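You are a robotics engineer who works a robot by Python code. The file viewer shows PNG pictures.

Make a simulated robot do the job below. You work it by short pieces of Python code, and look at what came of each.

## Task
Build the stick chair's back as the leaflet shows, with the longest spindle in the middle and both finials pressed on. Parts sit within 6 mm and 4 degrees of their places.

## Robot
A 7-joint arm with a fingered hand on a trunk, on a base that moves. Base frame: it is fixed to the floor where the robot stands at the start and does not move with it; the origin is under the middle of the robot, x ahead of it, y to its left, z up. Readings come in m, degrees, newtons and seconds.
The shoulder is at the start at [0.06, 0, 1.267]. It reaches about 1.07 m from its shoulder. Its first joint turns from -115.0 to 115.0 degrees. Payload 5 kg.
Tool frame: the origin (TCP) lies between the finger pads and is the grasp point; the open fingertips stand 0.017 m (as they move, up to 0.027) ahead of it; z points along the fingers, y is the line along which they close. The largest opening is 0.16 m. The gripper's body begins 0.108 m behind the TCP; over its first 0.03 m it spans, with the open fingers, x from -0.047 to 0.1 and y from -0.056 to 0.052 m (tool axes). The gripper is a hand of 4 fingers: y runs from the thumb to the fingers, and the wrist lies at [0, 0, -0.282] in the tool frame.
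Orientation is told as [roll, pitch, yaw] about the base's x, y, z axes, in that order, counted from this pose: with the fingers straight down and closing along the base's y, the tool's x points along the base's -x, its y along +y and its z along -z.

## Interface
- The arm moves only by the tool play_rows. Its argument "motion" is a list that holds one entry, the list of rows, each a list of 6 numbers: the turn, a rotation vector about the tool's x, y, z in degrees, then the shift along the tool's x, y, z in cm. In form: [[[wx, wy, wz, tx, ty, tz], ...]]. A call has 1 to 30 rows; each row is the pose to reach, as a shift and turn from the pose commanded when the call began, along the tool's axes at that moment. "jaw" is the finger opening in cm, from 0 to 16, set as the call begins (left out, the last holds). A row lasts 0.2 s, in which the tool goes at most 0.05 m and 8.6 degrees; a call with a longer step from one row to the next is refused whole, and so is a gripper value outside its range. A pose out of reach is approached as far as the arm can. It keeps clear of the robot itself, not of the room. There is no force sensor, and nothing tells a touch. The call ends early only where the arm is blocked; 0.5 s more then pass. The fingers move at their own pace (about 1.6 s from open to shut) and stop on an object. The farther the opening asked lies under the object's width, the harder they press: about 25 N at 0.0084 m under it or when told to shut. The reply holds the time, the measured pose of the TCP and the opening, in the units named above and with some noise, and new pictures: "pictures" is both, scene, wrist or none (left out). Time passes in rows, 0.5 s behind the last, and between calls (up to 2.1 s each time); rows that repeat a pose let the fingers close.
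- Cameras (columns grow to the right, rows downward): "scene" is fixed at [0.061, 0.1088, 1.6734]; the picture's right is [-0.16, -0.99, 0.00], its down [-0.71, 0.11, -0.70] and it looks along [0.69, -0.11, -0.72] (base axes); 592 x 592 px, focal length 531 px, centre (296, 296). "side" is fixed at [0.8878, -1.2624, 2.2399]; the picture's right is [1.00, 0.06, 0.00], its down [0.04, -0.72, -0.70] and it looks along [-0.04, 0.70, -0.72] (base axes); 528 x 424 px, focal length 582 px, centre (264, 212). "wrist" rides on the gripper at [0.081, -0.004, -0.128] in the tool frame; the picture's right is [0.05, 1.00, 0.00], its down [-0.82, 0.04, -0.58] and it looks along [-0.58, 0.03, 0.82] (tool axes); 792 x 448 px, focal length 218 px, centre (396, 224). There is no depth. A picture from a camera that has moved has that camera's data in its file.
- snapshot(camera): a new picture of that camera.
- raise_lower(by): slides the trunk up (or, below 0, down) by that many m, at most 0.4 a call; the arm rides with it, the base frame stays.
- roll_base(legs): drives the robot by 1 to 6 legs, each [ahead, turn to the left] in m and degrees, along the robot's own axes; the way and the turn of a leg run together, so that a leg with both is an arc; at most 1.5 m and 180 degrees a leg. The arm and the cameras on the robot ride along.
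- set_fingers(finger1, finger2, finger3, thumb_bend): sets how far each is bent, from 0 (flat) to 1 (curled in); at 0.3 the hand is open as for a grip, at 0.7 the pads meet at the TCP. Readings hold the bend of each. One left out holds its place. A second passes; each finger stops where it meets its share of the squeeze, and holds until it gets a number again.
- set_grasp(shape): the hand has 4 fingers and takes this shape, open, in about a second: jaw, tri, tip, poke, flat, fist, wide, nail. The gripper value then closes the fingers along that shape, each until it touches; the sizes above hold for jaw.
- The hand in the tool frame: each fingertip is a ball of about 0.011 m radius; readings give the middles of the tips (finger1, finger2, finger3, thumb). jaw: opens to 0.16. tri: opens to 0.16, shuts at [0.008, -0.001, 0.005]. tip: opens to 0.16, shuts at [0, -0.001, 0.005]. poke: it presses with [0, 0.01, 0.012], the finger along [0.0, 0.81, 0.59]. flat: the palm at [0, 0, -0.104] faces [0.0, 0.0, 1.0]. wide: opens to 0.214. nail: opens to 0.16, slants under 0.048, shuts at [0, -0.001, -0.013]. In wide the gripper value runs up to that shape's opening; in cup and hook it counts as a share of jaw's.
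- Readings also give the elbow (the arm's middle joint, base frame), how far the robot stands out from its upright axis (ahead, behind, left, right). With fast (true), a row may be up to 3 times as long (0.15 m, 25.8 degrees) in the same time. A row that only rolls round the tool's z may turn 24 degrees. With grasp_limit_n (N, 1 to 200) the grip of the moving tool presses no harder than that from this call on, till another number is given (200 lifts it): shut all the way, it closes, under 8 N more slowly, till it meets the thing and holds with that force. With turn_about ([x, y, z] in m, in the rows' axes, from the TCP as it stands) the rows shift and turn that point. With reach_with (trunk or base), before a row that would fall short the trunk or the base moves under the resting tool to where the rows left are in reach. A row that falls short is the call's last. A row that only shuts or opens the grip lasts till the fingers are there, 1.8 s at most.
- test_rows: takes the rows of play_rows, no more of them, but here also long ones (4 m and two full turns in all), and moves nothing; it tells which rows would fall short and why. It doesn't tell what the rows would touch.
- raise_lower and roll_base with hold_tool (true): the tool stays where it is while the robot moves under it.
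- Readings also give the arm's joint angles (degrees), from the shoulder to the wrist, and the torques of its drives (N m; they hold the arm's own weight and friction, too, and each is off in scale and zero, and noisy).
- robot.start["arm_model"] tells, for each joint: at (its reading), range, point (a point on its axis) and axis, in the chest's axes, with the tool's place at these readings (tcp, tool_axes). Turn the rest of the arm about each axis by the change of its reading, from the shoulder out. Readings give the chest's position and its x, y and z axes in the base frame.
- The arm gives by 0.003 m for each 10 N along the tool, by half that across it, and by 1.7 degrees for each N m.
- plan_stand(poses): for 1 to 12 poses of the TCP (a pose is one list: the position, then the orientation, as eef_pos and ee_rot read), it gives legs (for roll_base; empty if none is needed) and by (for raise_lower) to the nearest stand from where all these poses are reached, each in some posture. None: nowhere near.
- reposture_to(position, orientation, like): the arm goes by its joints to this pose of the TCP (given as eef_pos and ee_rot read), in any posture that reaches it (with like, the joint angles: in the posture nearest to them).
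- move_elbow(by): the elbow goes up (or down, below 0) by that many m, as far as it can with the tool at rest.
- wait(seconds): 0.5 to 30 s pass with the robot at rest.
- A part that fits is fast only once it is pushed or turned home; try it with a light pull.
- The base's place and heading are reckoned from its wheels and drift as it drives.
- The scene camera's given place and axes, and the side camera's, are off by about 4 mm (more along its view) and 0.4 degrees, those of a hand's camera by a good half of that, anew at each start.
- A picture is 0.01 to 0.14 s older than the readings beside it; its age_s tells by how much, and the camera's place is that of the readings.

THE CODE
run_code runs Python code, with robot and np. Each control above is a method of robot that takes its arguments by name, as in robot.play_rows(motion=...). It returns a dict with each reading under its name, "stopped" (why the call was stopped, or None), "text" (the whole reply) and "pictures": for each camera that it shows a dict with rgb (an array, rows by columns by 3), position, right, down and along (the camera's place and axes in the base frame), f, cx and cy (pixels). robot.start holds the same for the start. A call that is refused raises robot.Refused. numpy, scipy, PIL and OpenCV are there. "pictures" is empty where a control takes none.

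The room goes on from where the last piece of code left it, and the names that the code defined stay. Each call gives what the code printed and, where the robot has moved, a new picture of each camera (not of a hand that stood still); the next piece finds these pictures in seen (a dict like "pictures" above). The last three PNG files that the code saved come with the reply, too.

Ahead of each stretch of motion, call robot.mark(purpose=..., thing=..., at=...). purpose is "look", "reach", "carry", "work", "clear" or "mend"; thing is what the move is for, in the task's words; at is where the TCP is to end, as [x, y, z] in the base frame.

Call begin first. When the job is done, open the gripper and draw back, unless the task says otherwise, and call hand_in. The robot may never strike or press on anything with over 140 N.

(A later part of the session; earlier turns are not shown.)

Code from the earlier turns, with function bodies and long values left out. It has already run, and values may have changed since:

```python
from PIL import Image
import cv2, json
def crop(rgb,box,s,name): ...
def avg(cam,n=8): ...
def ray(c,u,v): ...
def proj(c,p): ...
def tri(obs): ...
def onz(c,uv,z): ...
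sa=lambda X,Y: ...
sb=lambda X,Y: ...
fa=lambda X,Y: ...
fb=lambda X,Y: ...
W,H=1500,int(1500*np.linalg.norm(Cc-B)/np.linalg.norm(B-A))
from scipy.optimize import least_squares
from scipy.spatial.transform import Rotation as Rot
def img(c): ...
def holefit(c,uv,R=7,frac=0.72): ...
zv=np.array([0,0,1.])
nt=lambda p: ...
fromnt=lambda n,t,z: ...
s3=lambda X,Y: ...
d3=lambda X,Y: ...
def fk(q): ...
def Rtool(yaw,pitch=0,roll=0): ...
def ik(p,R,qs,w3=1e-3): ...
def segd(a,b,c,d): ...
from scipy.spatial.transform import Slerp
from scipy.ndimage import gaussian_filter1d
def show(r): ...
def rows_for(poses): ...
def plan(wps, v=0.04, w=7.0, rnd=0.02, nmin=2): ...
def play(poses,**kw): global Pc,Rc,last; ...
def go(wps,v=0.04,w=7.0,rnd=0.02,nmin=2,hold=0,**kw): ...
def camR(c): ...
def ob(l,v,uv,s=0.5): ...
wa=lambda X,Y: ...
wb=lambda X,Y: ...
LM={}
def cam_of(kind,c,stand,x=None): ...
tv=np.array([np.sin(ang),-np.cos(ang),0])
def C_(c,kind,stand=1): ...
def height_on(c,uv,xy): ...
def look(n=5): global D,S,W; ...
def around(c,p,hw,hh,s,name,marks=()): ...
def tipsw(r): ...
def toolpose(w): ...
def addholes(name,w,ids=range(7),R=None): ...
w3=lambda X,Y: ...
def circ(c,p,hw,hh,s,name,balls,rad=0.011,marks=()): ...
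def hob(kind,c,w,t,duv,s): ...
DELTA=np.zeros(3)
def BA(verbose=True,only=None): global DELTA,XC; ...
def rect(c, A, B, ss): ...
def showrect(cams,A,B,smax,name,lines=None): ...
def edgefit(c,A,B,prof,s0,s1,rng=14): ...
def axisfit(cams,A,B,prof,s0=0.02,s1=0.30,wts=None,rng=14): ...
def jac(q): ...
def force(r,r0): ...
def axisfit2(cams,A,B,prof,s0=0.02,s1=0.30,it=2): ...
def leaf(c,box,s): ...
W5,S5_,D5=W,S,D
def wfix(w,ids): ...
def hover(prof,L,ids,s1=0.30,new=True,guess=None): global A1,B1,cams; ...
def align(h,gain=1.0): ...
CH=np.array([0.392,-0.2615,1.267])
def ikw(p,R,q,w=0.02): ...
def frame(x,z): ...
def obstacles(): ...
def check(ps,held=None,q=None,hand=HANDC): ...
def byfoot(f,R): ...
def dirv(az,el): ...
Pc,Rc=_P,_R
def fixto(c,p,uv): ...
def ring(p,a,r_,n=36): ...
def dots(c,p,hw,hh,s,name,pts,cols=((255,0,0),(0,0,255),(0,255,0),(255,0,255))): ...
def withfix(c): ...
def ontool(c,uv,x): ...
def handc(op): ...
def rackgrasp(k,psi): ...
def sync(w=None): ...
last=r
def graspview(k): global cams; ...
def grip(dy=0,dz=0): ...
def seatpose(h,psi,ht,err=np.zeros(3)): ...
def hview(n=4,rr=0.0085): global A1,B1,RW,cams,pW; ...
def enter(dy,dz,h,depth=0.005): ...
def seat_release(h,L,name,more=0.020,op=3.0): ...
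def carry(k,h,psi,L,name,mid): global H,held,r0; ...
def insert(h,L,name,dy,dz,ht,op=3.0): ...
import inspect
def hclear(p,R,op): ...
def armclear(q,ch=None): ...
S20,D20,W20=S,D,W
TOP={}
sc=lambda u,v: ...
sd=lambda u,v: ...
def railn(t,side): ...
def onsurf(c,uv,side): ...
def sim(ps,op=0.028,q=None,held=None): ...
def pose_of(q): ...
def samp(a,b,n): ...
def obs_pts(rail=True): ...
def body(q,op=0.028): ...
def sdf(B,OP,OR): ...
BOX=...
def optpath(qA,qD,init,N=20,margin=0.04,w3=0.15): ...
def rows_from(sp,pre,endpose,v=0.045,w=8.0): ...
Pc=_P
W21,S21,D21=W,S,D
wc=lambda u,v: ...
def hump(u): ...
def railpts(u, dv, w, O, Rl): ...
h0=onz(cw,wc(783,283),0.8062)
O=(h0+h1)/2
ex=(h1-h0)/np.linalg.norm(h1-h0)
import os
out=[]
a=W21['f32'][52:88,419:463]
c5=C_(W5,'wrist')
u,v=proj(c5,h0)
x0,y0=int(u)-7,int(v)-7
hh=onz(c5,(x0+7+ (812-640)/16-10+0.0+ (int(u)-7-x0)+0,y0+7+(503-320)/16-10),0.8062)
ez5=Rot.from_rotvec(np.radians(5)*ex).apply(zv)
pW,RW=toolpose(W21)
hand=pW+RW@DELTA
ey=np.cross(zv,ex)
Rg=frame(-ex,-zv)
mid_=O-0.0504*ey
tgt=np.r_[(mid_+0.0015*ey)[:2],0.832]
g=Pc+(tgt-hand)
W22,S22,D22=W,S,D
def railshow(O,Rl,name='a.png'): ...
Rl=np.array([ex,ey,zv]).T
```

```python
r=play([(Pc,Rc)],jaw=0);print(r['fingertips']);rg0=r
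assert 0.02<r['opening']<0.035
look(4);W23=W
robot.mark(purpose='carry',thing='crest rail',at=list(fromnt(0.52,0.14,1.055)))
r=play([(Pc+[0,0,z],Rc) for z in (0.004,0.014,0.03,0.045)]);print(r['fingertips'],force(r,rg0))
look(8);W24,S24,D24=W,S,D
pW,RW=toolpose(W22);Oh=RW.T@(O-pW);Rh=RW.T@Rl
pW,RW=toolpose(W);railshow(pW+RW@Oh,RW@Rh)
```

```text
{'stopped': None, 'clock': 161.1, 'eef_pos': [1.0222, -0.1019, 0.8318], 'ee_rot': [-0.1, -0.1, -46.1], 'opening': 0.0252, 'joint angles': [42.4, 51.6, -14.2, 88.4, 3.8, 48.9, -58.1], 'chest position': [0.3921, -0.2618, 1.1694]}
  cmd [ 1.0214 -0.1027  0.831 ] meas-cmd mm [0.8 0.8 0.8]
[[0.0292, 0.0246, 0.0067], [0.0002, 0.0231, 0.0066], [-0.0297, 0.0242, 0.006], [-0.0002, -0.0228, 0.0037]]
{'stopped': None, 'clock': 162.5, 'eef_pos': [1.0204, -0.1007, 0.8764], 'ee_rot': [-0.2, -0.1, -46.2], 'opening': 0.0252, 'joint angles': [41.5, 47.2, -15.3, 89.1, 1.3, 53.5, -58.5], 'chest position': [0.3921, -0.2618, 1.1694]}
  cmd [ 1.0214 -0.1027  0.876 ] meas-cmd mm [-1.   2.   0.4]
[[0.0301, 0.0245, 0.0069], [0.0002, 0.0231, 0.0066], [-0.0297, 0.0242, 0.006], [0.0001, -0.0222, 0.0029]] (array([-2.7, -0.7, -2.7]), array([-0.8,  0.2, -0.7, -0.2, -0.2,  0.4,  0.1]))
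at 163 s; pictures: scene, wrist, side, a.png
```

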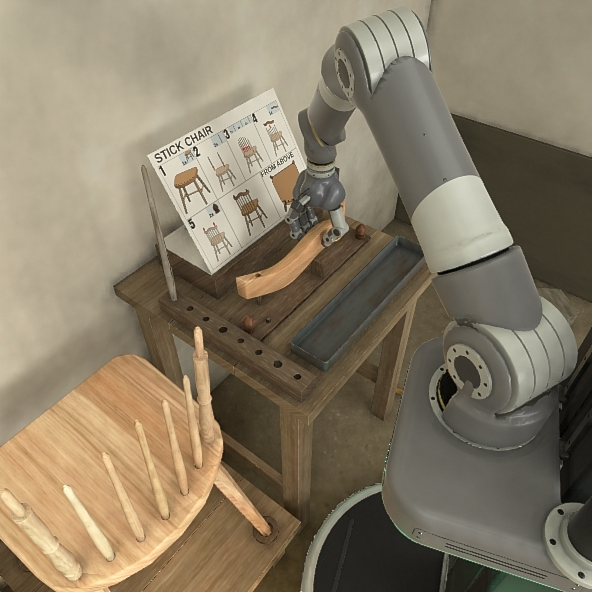

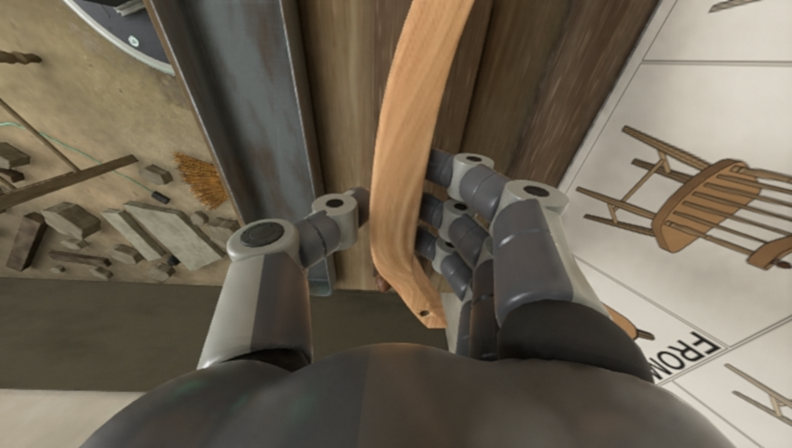

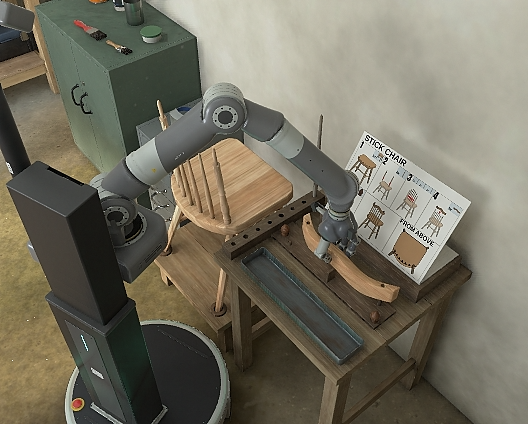

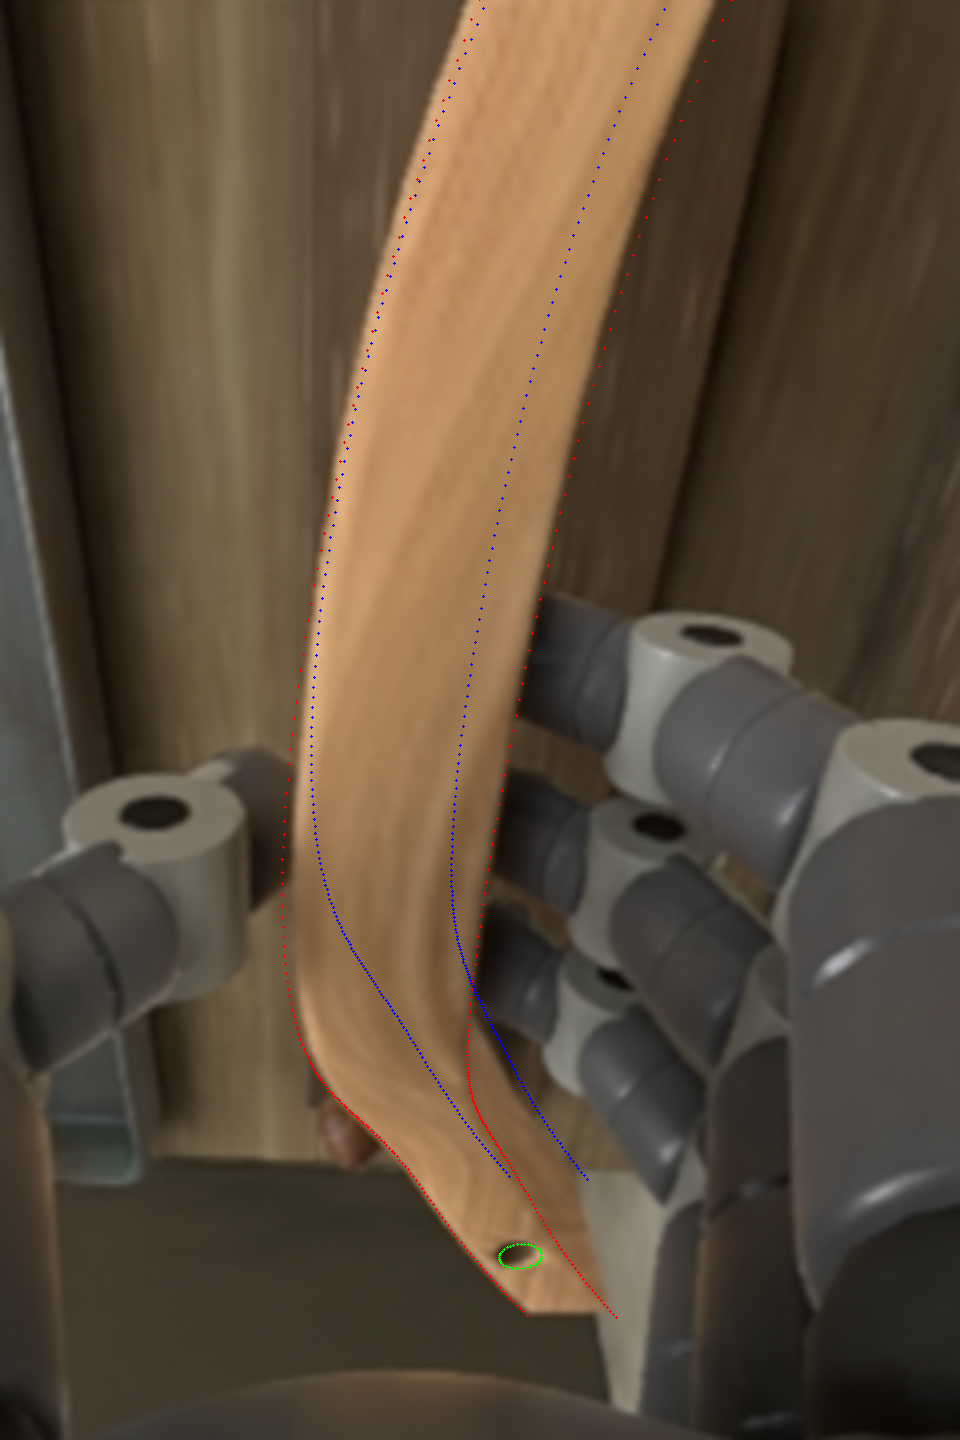

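```python
from scipy.ndimage import map_coordinates,gaussian_filter
SH=dict(th=0.0147,hh=0.05,hw=0.14,H=0.055,L=0.199,sag=0.0504,ch=0.0015)
def railmesh(sh=SH,nu=161):
    u=np.linspace(-sh['L'],sh['L'],nu);c=sh['ch'];th=sh['th'];H_=sh['H']
    cs=np.array([(-th,-c),(-th+c,0),(th-c,0),(th,-c),(th,-H_+c),(th-c,-H_),(-th+c,-H_),(-th,-H_+c)])
    v=sh['sag']*((u/0.1657)**2-1);w=sh['hh']*np.cos(np.pi*np.minimum(abs(u),sh['hw'])/2/sh['hw'])**2
    return np.stack([np.repeat(u[:,None],8,1),v[:,None]+cs[None,:,0],w[:,None]+cs[None,:,1]],2)
def silhouette(c,O,Rl,sh=SH):
    M=railmesh(sh);uv=proj(c,(M.reshape(-1,3)@Rl.T+O)).reshape(len(M),8,2);s=4;Hh,Ww=c['rgb'].shape[:2]
    m=np.zeros((Hh*s,Ww*s),np.uint8)
    for i in range(len(M)-1):
        P_=uv[i:i+2].reshape(-1,2)
        if abs(P_).max()<3000: cv2.fillConvexPoly(m,cv2.convexHull(np.round((P_*s-0.5)*16).astype(np.int32)),1,shift=4)
    out=[]
    ins=lambda p:(0<=p[0]*s<Ww*s-1 and 0<=p[1]*s<Hh*s-1) and m[int(p[1]*s),int(p[0]*s)]>0
    for i in range(2,len(M)-2,2):
        tg=uv[i+1]-uv[i-1]
        nn=np.array([tg[:,1].mean(),-tg[:,0].mean()]);nn/=np.linalg.norm(nn)
        for sg in (-1,1):
            j=np.argmax(sg*uv[i]@nn);n2=np.array([tg[j,1],-tg[j,0]]);n2/=np.linalg.norm(n2);n2*=np.sign(n2@nn)*sg;p=uv[i,j]
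            if 6<p[0]<Ww-6 and 6<p[1]<Hh-6 and not ins(p+0.8*n2) and not ins(p+3*n2): out.append((i,j,n2))
    return M,uv,out
def redges(c,O,Rl,sh=SH,rng=4,thr=25):
    M,uv,sil=silhouette(c,O,Rl,sh);img=c['rgb'].astype(float);F=img[...,0];out=[];s=np.arange(-rng-2,rng+2.01,0.25)
    for i,j,n2 in sil:
        P_=uv[i,j]+s[:,None]*n2-0.5;f=map_coordinates(F,[P_[:,1],P_[:,0]],order=3 if False else 1);b=map_coordinates(img[...,2],[P_[:,1],P_[:,0]],order=1)
        g=gaussian_filter1d(f,2.0,order=1)*4;k=8+np.argmin(g[8:-8])
        if -g[k]<thr*0.6 or k in (8,len(s)-9):continue
        if (f[k-7]-b[k-7])<45 or f[k-7]-f[k+7]<thr*1.5:continue
        d=s[k]+0.25*0.5*(g[k-1]-g[k+1])/(g[k-1]-2*g[k]+g[k+1]+1e-9)
        out.append((i,j,n2,uv[i,j]+d*n2))
    return out
def railfit(cams,O,Rl,sh=SH,pts=(),shape=False,it=3,bias=None,verbose=True):
    sh=dict(sh);keys=['th','hh','hw','H','sag'] if shape else []
    bias=np.zeros(len(cams)) if bias is None else np.array(bias,float)
    for k in range(it):
        E=[redges(c,O,Rl,sh,rng=[5,3,2][min(k,2)] if c['f']<300 else 2) for c in cams]
        def f(x):
            s2=dict(sh);s2.update({kk:sh[kk]+x[6+m] for m,kk in enumerate(keys)});M=railmesh(s2);R2=Rot.from_rotvec(x[3:6]).as_matrix()@Rl;O2=O+x[:3];res=[]
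            for ci,(c,e) in enumerate(zip(cams,E)):
                if not e:continue
                I,J,N_,Q=map(np.array,zip(*e));res.append(((proj(c,M[I,J]@R2.T+O2)-Q)*N_).sum(1)+bias[ci])
            for ci,loc,uv in pts: res.append(2*(proj(cams[ci],O2+R2@loc)-uv))
            return np.concatenate(res+[x[:3]*20,x[3:6]*3])
        r=least_squares(f,np.zeros(6+len(keys)),loss='soft_l1',f_scale=0.3,x_scale=0.001)
        O=O+r.x[:3];Rl=Rot.from_rotvec(r.x[3:6]).as_matrix()@Rl;sh.update({kk:sh[kk]+r.x[6+m] for m,kk in enumerate(keys)})
    i0=0
    for e in E:
        rr=r.fun[i0:i0+len(e)];i0+=len(e)
        if verbose and len(e):print(' n',len(e),'med %.2f mad %.2f'%(np.median(rr),np.median(abs(rr-np.median(rr)))))
    if verbose:print(' O',nt(O).round(4),'yaw %.2f slope %.2f lean %.2f'%(np.degrees(nt(Rl[:,0])[0]),np.degrees(Rl[2,0]),np.degrees(np.arcsin(-nt(Rl[:,2])[0]))),r.fun[i0:-6].round(1))
    return O,Rl,sh
HL=[np.array([-0.1657,0,0.]),np.array([0.1657,0,0.])]
cams=[C_(W21,'wrist'),C_(S20,'scene'),C_(D20,'side'),C_(W22,'wrist')]
pts=[(0,HL[0],np.array(wc(783,283))),(0,HL[1],np.array(wc(663,1139))),(1,HL[0],np.array(sc(268,741))),(1,HL[1],np.array(sc(913,191))),(2,HL[0],np.array(sd(299,234))),(2,HL[1],np.array(sd(961,798)))]
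O1,Rl1,SH1=railfit(cams,O,Rl,pts=pts,shape=True);print({k:round(v,4) for k,v in SH1.items()})
for c in cams: railfit([c],O1,Rl1,SH1)
```

```text
n 140 med -0.17 mad 0.12
 n 154 med 0.00 mad 0.16
 n 155 med 0.01 mad 0.20
 n 86 med 0.09 mad 0.24
 O [0.7238 0.7749 0.8088] yaw 0.23 slope -0.01 lean 0.64 [ 2.1 -3.  -0.2  1.7  0.6 -0.5  1.3 -1.5 -1.2 -0.6 -1.  -0.1]
{'th': np.float64(0.0144), 'hh': np.float64(0.05), 'hw': np.float64(0.1411), 'H': np.float64(0.0541), 'L': 0.199, 'sag': np.float64(0.0505), 'ch': 0.0015}
 n 140 med -0.04 mad 0.09
 O [0.7239 0.7732 0.8106] yaw -0.00 slope -0.08 lean 0.52 []
 n 154 med -0.01 mad 0.10
 O [0.7242 0.7735 0.808 ] yaw 0.27 slope -0.37 lean 0.00 []
 n 155 med 0.01 mad 0.08
 O [0.7309 0.7712 0.7977] yaw 0.20 slope -0.16 lean -0.06 []
 n 86 med -0.01 mad 0.11
 O [0.7236 0.7754 0.8077] yaw 0.29 slope 0.29 lean 0.54 []
at 163 s; pictures: none, as the robot has not moved
```

```python
SH=dict(SH1);SH['H']=0.0545
print('stand');
fa=[railfit([c],O1,Rl1,SH) for c in (C_(W22,'wrist'),C_(S22,'scene'),C_(D22,'side'))]
print('lifted')
Ol=O1+[0,0,0.043];Rl2=Rot.from_rotvec(np.radians(-2)*tv).as_matrix()@Rl1
fb=[railfit([c],Ol,Rl2,SH,it=4) for c in (C_(W24,'wrist'),C_(S24,'scene'),C_(D24,'side'))]
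print('joint');Oa,Ra,_=railfit([C_(W22,'wrist'),C_(S22,'scene'),C_(D22,'side')],O1,Rl1,SH)
Ob,Rb_,_=railfit([C_(W24,'wrist'),C_(S24,'scene'),C_(D24,'side')],Ol,Rl2,SH,it=4)
for Wk,(o,r) in ((W22,fa[0][:2]),(W24,fb[0][:2]),(W22,(Oa,Ra)),(W24,(Ob,Rb_))):
    p,R=toolpose(Wk);print((1000*R.T@(o-p)).round(1),np.degrees(Rot.from_matrix(R.T@r@np.diag([-1,1,-1])).as_rotvec()).round(2))
railshow(Ob,Rb_)
```

```text
stand
 n 87 med -0.01 mad 0.11
 O [0.7236 0.7754 0.8076] yaw 0.28 slope 0.28 lean 0.51 []
 n 106 med -0.01 mad 0.09
 O [0.7297 0.782  0.7991] yaw 0.04 slope -0.21 lean -1.03 []
 n 128 med 0.03 mad 0.11
 O [0.7349 0.7676 0.7912] yaw 0.18 slope -0.13 lean -0.48 []
lifted
 n 96 med -0.05 mad 0.11
 O [0.7214 0.7732 0.8506] yaw 0.33 slope 0.52 lean -2.56 []
 n 103 med -0.01 mad 0.09
 O [0.7242 0.7743 0.8473] yaw 0.28 slope -0.24 lean -3.42 []
 n 126 med 0.01 mad 0.10
 O [0.7253 0.7748 0.8459] yaw 0.35 slope -0.01 lean -2.87 []
joint
 n 86 med 0.13 mad 0.21
 n 105 med 0.01 mad 0.20
 n 127 med -0.02 mad 0.28
 O [0.7238 0.7747 0.8089] yaw 0.21 slope 0.03 lean 0.72 []
 n 95 med 0.03 mad 0.16
 n 101 med -0.06 mad 0.21
 n 125 med 0.01 mad 0.36
 O [0.7213 0.7727 0.8513] yaw 0.15 slope 0.13 lean -2.53 []
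[ 0.3 48.1 23.1] [-0.49 -0.31  0.39]
[ 0.6 47.  24.9] [ 2.39 -0.46  0.29]
[ 1.  48.3 21.9] [-0.7  -0.07  0.46]
[ 1.1 46.9 24.2] [ 2.35 -0.06  0.46]
at 163 s; pictures: a.png
```

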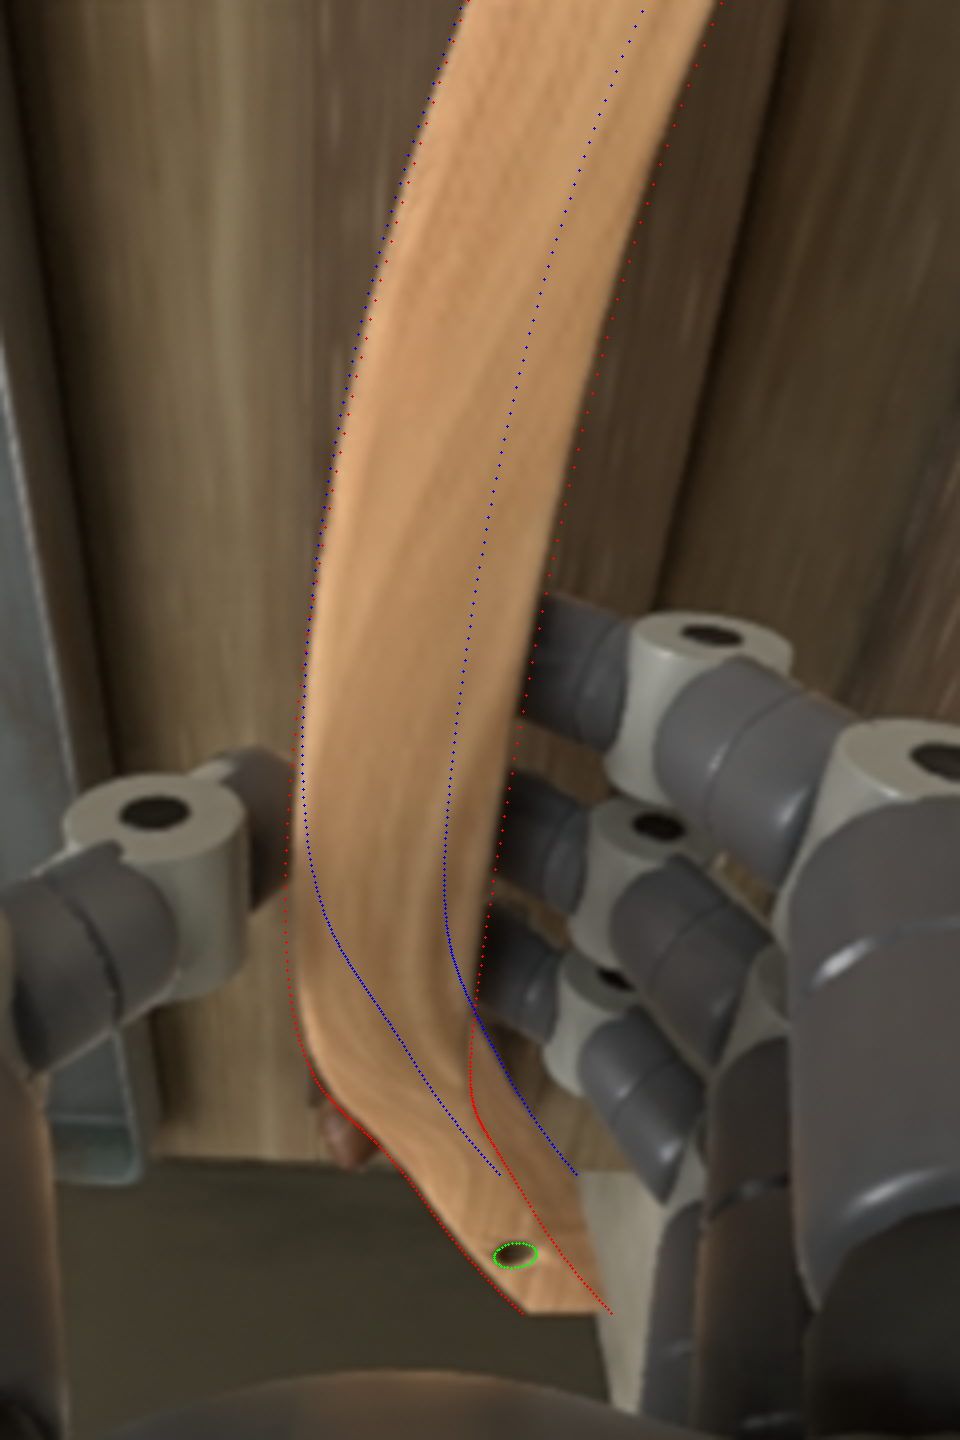

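```python
Ost=fromnt(0.724,0.7755,0.8064);exs=Rot.from_rotvec(np.radians(0.28)*zv).apply(tv);Rst=np.array([exs,np.cross(zv,exs),zv]).T
Bo=fa[0][1].T@(Ost-fa[0][0]);Br=fa[0][1].T@Rst
def inhand(Wk,guess=None,verbose=False):
    p,R=toolpose(Wk);o,r=guess if guess is not None else IH0
    o,r,_=railfit([C_(Wk,'wrist')],p+R@o,R@r,SH,it=4,verbose=verbose);raw=(R.T@(o-p),R.T@r)
    o,r=o+r@Bo,r@Br;oh,rh=R.T@(o-p),R.T@r
    print('in hand',(1000*oh).round(1),np.degrees(Rot.from_matrix(rh@np.diag([-1,1,-1])).as_rotvec()).round(2));return oh,rh
p,R=toolpose(W24);IH0=(R.T@(fb[0][0]-p),R.T@fb[0][1])
Oh,Rh=inhand(W24)
T0,T6=TOP['H0'],TOP['H6']
aL=Rot.from_rotvec(np.radians(5.75)*tv).apply(zv)
exr=Rot.from_rotvec(np.radians(0.3)*zv).apply(tv);exr-=aL*(aL@exr);exr/=np.linalg.norm(exr);Rt=np.array([exr,np.cross(aL,exr),aL]).T
Tm=(T0+T6)/2;print(nt(Tm),nt(Tm-(LM['H0']+LM['H6'])/2))
def handfor(Or,Rr_): R=Rr_@Rh.T;return Or-R@Oh,R
pH,RH=handfor(Tm-0.001*tv+(0.055+0.018)*aL,Rt);print(nt(pH))
ps=plan([(fromnt(0.66,0.75,1.0),Rc),(fromnt(0.61,0.62,1.16),Slerp([0,1],Rot.from_matrix([Rc,RH]))(0.4).as_matrix()),(fromnt(0.53,0.33,1.185),RH),(pH+0.018*aL,RH),(pH,RH)],v=0.035,rnd=0.02)
q=np.array(last['joint angles']);M=railmesh(SH,41).reshape(-1,3);OP,OR=obs_pts()
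for i,(p,R) in enumerate(ps):
    q,e=ikw(p,R,q,w=0.1);P_=(M@Rh.T+Oh)@R.T+p;print(i,q.round(),round(e,4),nt(p).round(3),sdf(P_,OP,OR).min().round(3))
print(robot.test_rows(motion=[rows_for(ps)])['text'].split('fingertips')[0])
```

```text
in hand [ 0.5 47.3 26.2] [ 2.9  -0.18  0.3 ]
[0.5709 0.1418 1.0497] [-0.0383  0.0032  0.3765]
[0.5129 0.1419 1.1411]
0 [ 42.  46. -15.  90.   1.  54. -59.] 0.0 [0.673 0.772 0.885] -0.021
1 [ 41.  43. -16.  91.  -0.  56. -59.] 0.0 [0.67  0.767 0.911] -0.005
2 [ 40.  39. -17.  92.  -2.  60. -59.] 0.0 [0.666 0.761 0.945] 0.017
3 [ 39.  36. -18.  92.  -4.  63. -59.] 0.0 [0.662 0.753 0.979] 0.047
4 [ 37.  32. -18.  94.  -6.  66. -58.] 0.0 [0.656 0.74  1.01 ] 0.075
5 [ 35.  27. -18.  97.  -8.  67. -57.] 0.0 [0.648 0.719 1.038] 0.101
6 [ 33.  22. -19.  99. -10.  68. -55.] 0.0 [0.64  0.698 1.064] 0.128
7 [ 31.  18. -19. 102. -12.  70. -53.] 0.0 [0.632 0.676 1.091] 0.149
8 [ 29.  14. -18. 103. -14.  73. -51.] 0.0 [0.623 0.654 1.118] 0.159
9 [ 27.  10. -18. 104. -16.  75. -49.] 0.0 [0.615 0.632 1.143] 0.15
10 [ 25.   6. -16. 106. -18.  76. -46.] 0.0 [0.606 0.605 1.159] 0.127
11 [ 23.   2. -14. 110. -19.  76. -41.] 0.0 [0.597 0.572 1.164] 0.1
12 [ 21.  -1. -12. 113. -20.  75. -36.] 0.0 [0.587 0.538 1.167] 0.076
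13 [ 19.  -4.  -9. 116. -20.  74. -31.] 0.0 [0.578 0.504 1.17 ] 0.056
14 [ 17.  -7.  -6. 118. -21.  74. -25.] 0.0 [0.569 0.47  1.173] 0.041
15 [ 15.  -9.  -3. 119. -21.  74. -20.] 0.0 [0.559 0.436 1.176] 0.035
16 [ 13. -10.   0. 121. -21.  73. -15.] 0.0 [0.55  0.402 1.179] 0.044
17 [ 12. -11.   4. 121. -21.  73.  -9.] 0.0 [0.54  0.368 1.182] 0.061
18 [ 10. -12.   7. 121. -21.  73.  -4.] 0.0 [0.532 0.333 1.183] 0.078
19 [  8. -11.  11. 121. -21.  73.   2.] 0.0 [0.527 0.299 1.181] 0.064
20 [  6.  -9.  14. 120. -22.  72.   7.] 0.0 [0.523 0.264 1.176] 0.053
21 [  4.  -6.  17. 118. -23.  72.  13.] 0.0 [0.52  0.229 1.171] 0.047
22 [  2.  -4.  20. 116. -24.  71.  19.] 0.0 [0.516 0.194 1.166] 0.031
23 [ -0.  -0.  22. 114. -26.  71.  24.] 0.0 [0.513 0.161 1.16 ] 0.022
24 [ -2.   2.  23. 113. -27.  69.  28.] 0.0 [0.513 0.145 1.147] 0.011
25 [ -2.   3.  23. 113. -27.  68.  29.] 0.0 [0.513 0.142 1.141] 0.006
every row is in reach
at 163 s; pictures: scene, wrist, side
```

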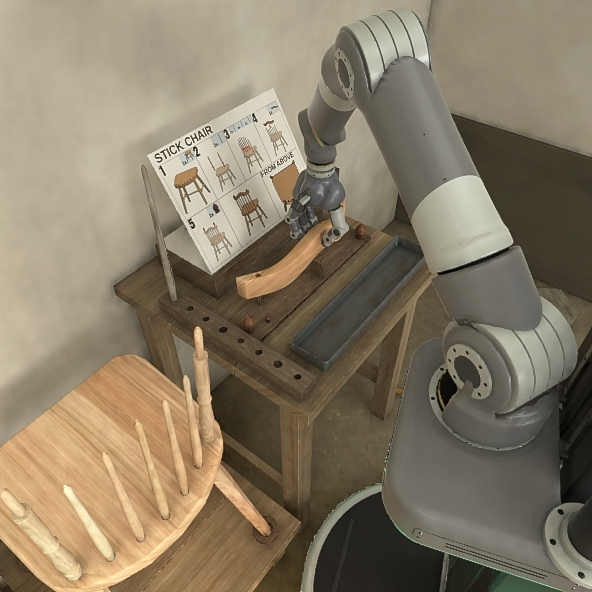

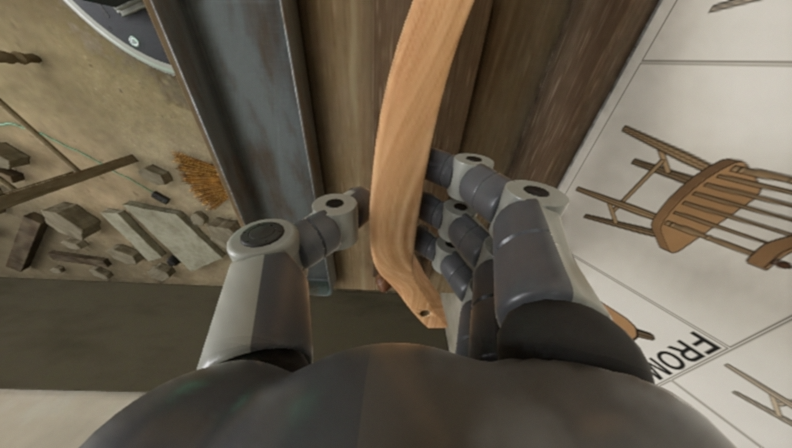

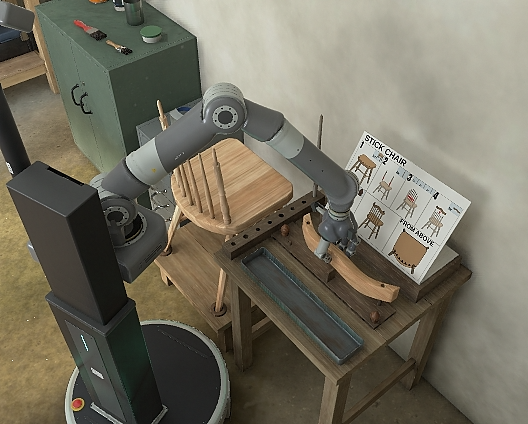

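```python
BOX=[b for i,b in enumerate(BOX) if i not in (2,3)]
r0=play(ps);CH[2]=last['chest position'][2]
look(8);W25,S25,D25=W,S,D;sync(W)
Oh2,Rh2=inhand(W,verbose=True)
def railover(c,O_,R_,centre,hw,hh,s,name,extra=()):
    M=railmesh(SH,161)@R_.T+O_
    hs=np.concatenate([ring(O_+R_@h,R_[:,2],0.0066) for h in HL]);hb=np.concatenate([ring(O_+R_@(h-[0,0,0.055]),R_[:,2],0.0066) for h in HL])
    dots(c,centre,hw,hh,s,name,[M[:,[1,2,6,7]].reshape(-1,3),hb,hs,np.array([TOP[k] for k in TOP]+list(extra))])
pW,RW=toolpose(W);On,Rn=pW+RW@Oh2,RW@Rh2
railover(C_(S,'scene'),On,Rn,On+[0,0,-0.04],130,130,5,'a.png');railover(C_(D,'side'),On,Rn,On+[0,0,-0.04],60,70,9,'b.png');railshow(On,Rn,'c.png')
```

```text
{'stopped': None, 'clock': 168.2, 'eef_pos': [0.4693, 0.2447, 1.1412], 'ee_rot': [8.4, 0.1, -46.1], 'opening': 0.0253, 'joint angles': [-3.5, 2.5, 21.9, 113.4, -26.8, 68.7, 29.0], 'chest position': [0.3916, -0.2615, 1.1694]}
  cmd [0.471  0.2477 1.1411] meas-cmd mm [-1.7 -3.   0.1]
hand - cmd mm (n,t,z) [-3.6  2.2  0.3] deg [-0.26  0.21 -0.09]
 n 73 med -0.03 mad 0.09
 O [0.5602 0.1422 1.1213] yaw 0.68 slope 0.68 lean 4.92 []
in hand [ 0.7 46.5 27.3] [ 3.92 -0.45 -0.21]
a.png [-17 259] 5
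b.png [120  47] 9
at 168 s; pictures: scene, wrist, side, a.png, b.png, c.png
```

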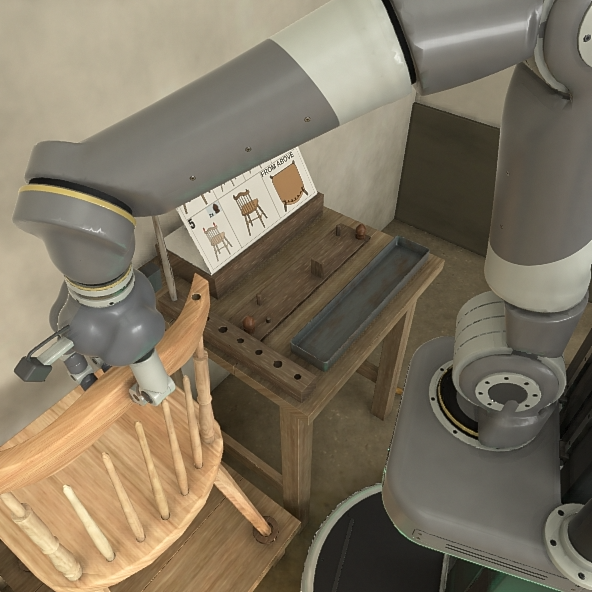

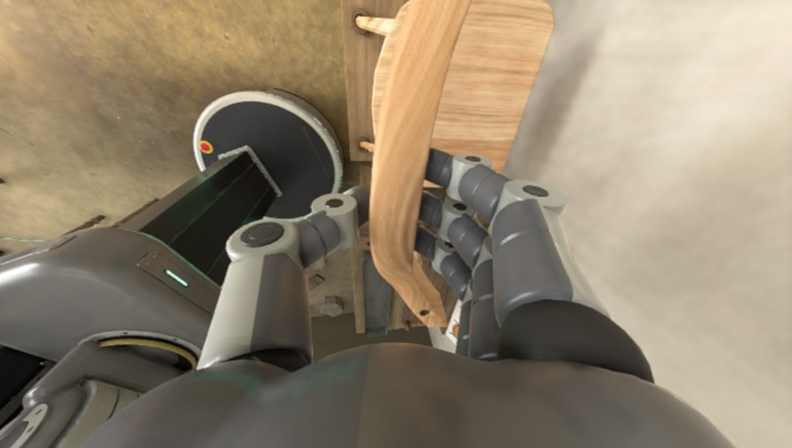

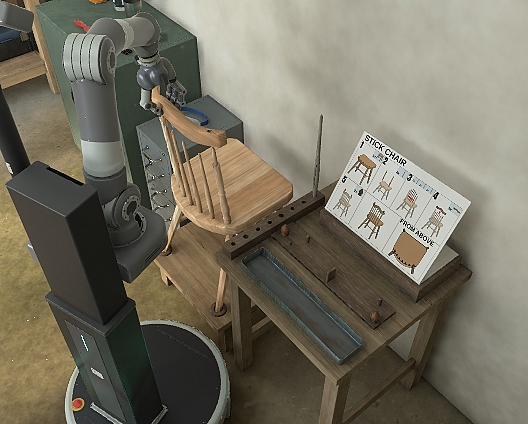

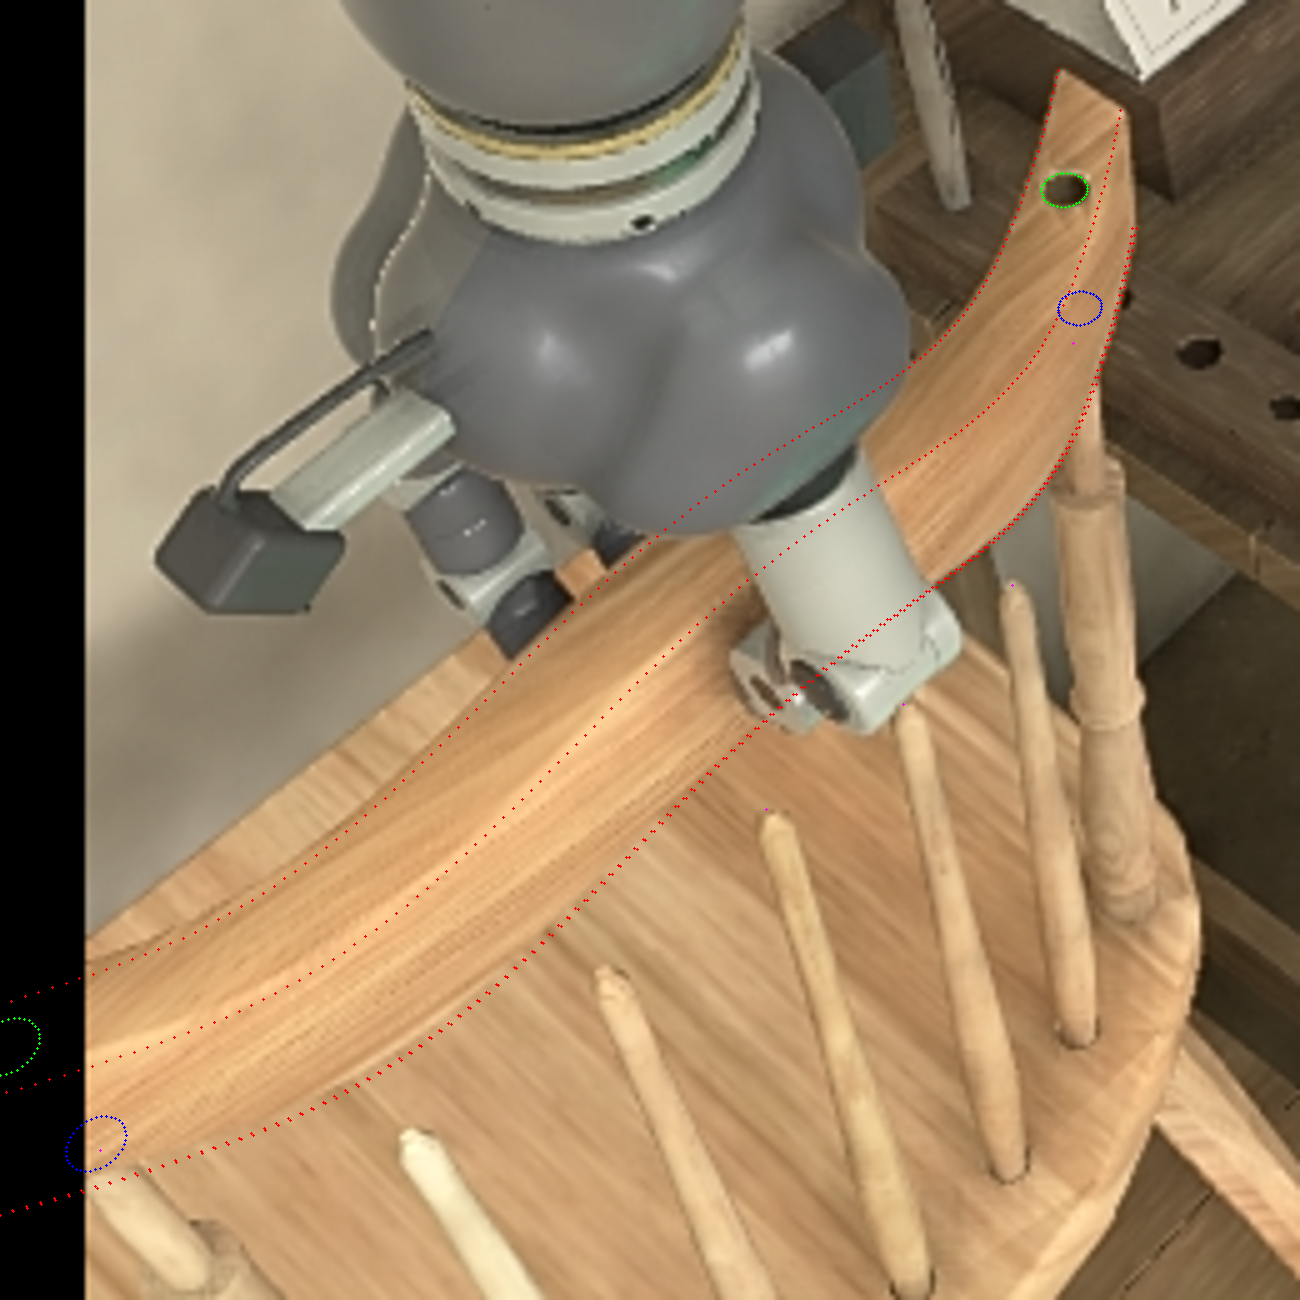

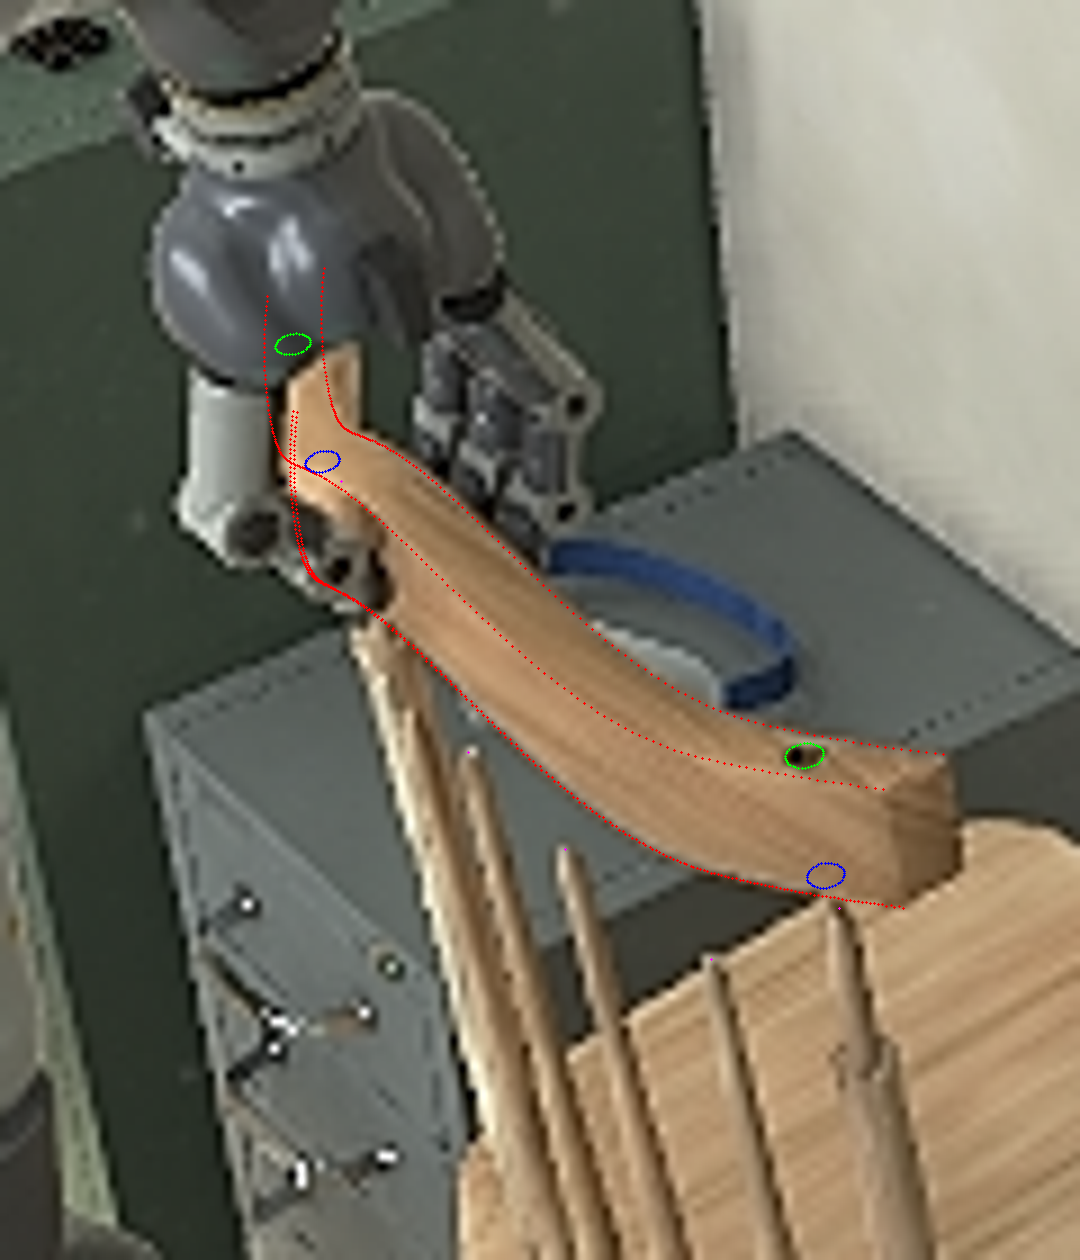

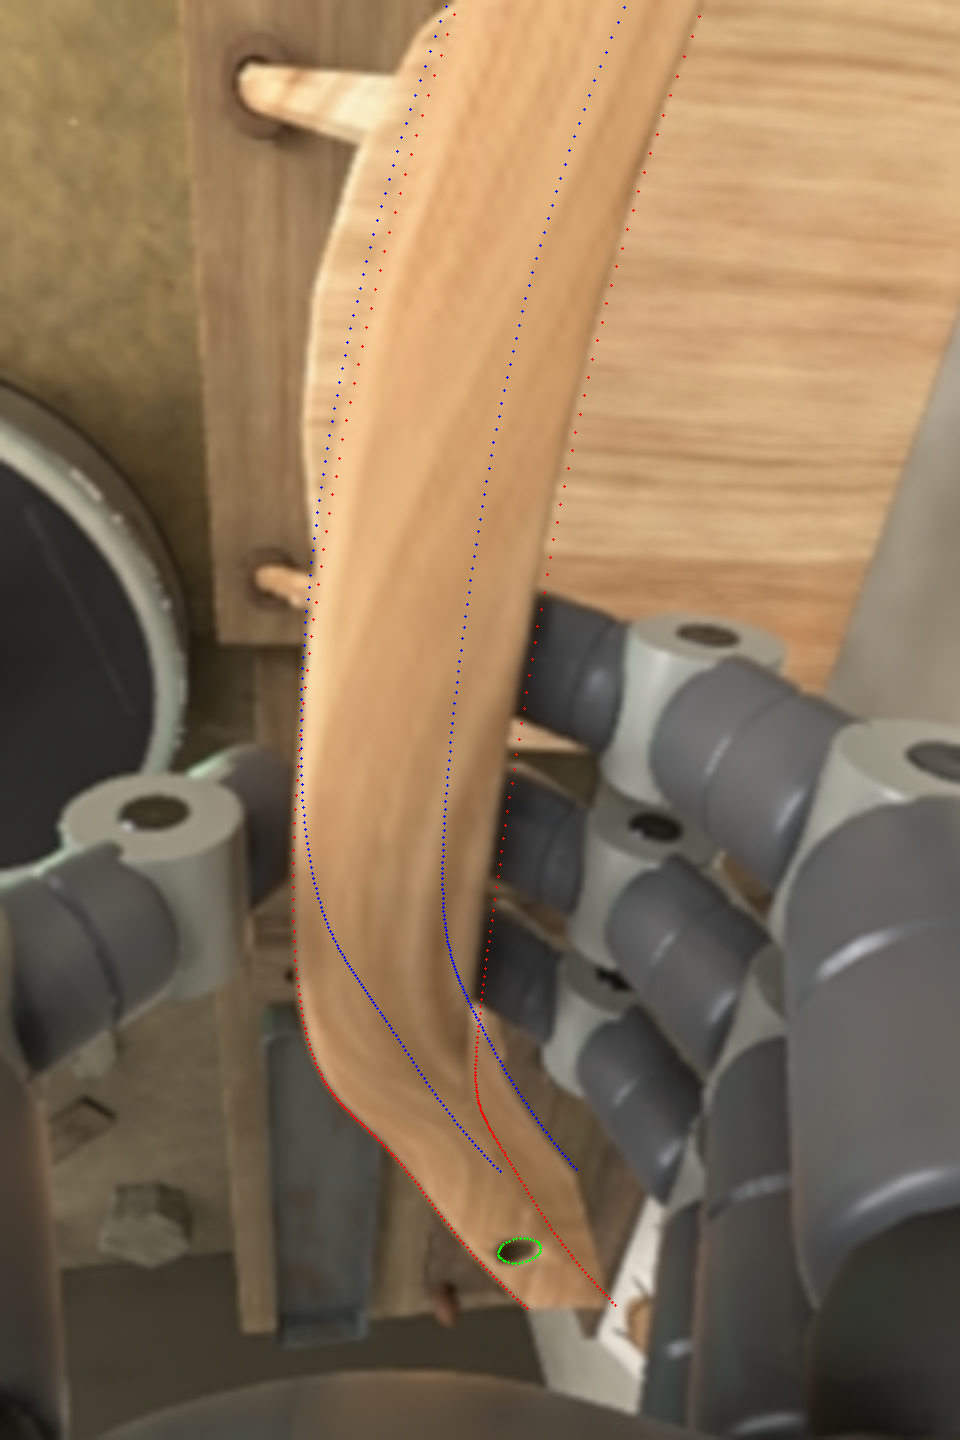

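```python
def hp(pic,s=3.0):
    g=np.log(pic['f32'].mean(2)+5) if 'f32' in pic else np.log(pic['rgb'].mean(2)+5.)
    return gaussian_filter(g,0.6)
def texpts(vs=np.linspace(-0.0105,0.0105,22),us=np.arange(-0.125,0.195,0.0015)):
    U,V=np.meshgrid(us,vs,indexing='ij');w=SH['hh']*np.cos(np.pi*np.minimum(abs(U),SH['hw'])/2/SH['hw'])**2
    return np.stack([U,SH['sag']*((U/0.1657)**2-1)+V,w],2)
TP=texpts()
def tex(c,img,O_,R_,P=TP):
    uv=proj(c,P.reshape(-1,3)@R_.T+O_)-0.5;a=map_coordinates(img,[uv[:,1],uv[:,0]],order=3,prefilter=False,mode='nearest').reshape(P.shape[:2])
    ok=(uv[:,1]>2).reshape(P.shape[:2]).all(1)
    return a-gaussian_filter(a,(8,4),mode='nearest'),ok
cW24=C_(W24,'wrist');p,R=toolpose(W24);I24=hp(W24);REF,OK=tex(cW24,I24,p+R@Oh,R@Rh)
def track(Wk,o=None,r=None):
    c=C_(Wk,'wrist');p,R=toolpose(Wk);I=hp(Wk);o=Oh if o is None else o;r=Rh if r is None else r
    def f(x):
        a,_=tex(c,I,p+R@(o+x[:3]),R@Rot.from_rotvec(x[3:]).as_matrix()@r);return np.r_[(a-REF)[OK].ravel(),x[:3]*8,x[3:]*0.5]
    s=least_squares(f,np.zeros(6),x_scale=[1e-3]*3+[0.01]*3,diff_step=None,loss='soft_l1',f_scale=0.01)
    oh,rh=o+s.x[:3],Rot.from_rotvec(s.x[3:]).as_matrix()@r
    print('track',(1000*oh).round(1),np.degrees(Rot.from_matrix(rh@np.diag([-1,1,-1])).as_rotvec()).round(2),'rms',s.fun[:-6].std().round(4),REF[OK].std().round(4));return oh,rh
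track(W22);track(W23);Oh3,Rh3=track(W25)
im=np.hstack([W24['rgb'][0:340,350:490],W25['rgb'][0:340,350:490]]);Image.fromarray(im).resize((1120,1360),Image.BICUBIC).save('a.png')
for a,b,box in ((S20,S25,(20,470,130,590)),(S20,S25,(290,340,380,420)),(D20,D25,(225,150,300,230))):
    x0,y0,x1,y1=box;print(cv2.phaseCorrelate(a['f32'][y0:y1,x0:x1].mean(2),b['f32'][y0:y1,x0:x1].mean(2)))
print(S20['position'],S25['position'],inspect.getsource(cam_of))
```

```text
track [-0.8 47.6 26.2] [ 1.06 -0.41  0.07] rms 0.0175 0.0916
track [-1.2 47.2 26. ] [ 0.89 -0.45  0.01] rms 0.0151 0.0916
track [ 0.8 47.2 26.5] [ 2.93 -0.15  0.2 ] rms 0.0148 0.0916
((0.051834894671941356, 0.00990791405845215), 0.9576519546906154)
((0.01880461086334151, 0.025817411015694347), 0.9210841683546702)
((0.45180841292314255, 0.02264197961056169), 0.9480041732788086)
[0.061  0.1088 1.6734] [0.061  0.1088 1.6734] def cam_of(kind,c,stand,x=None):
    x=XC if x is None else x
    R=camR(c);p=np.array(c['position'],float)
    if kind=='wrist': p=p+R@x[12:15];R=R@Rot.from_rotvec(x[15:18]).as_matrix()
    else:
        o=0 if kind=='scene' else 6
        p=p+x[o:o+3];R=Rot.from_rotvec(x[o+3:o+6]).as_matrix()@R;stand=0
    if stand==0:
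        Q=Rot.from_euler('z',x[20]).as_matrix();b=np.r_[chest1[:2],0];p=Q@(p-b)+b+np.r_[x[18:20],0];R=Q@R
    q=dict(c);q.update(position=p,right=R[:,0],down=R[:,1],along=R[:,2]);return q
at 168 s; pictures: a.png
```

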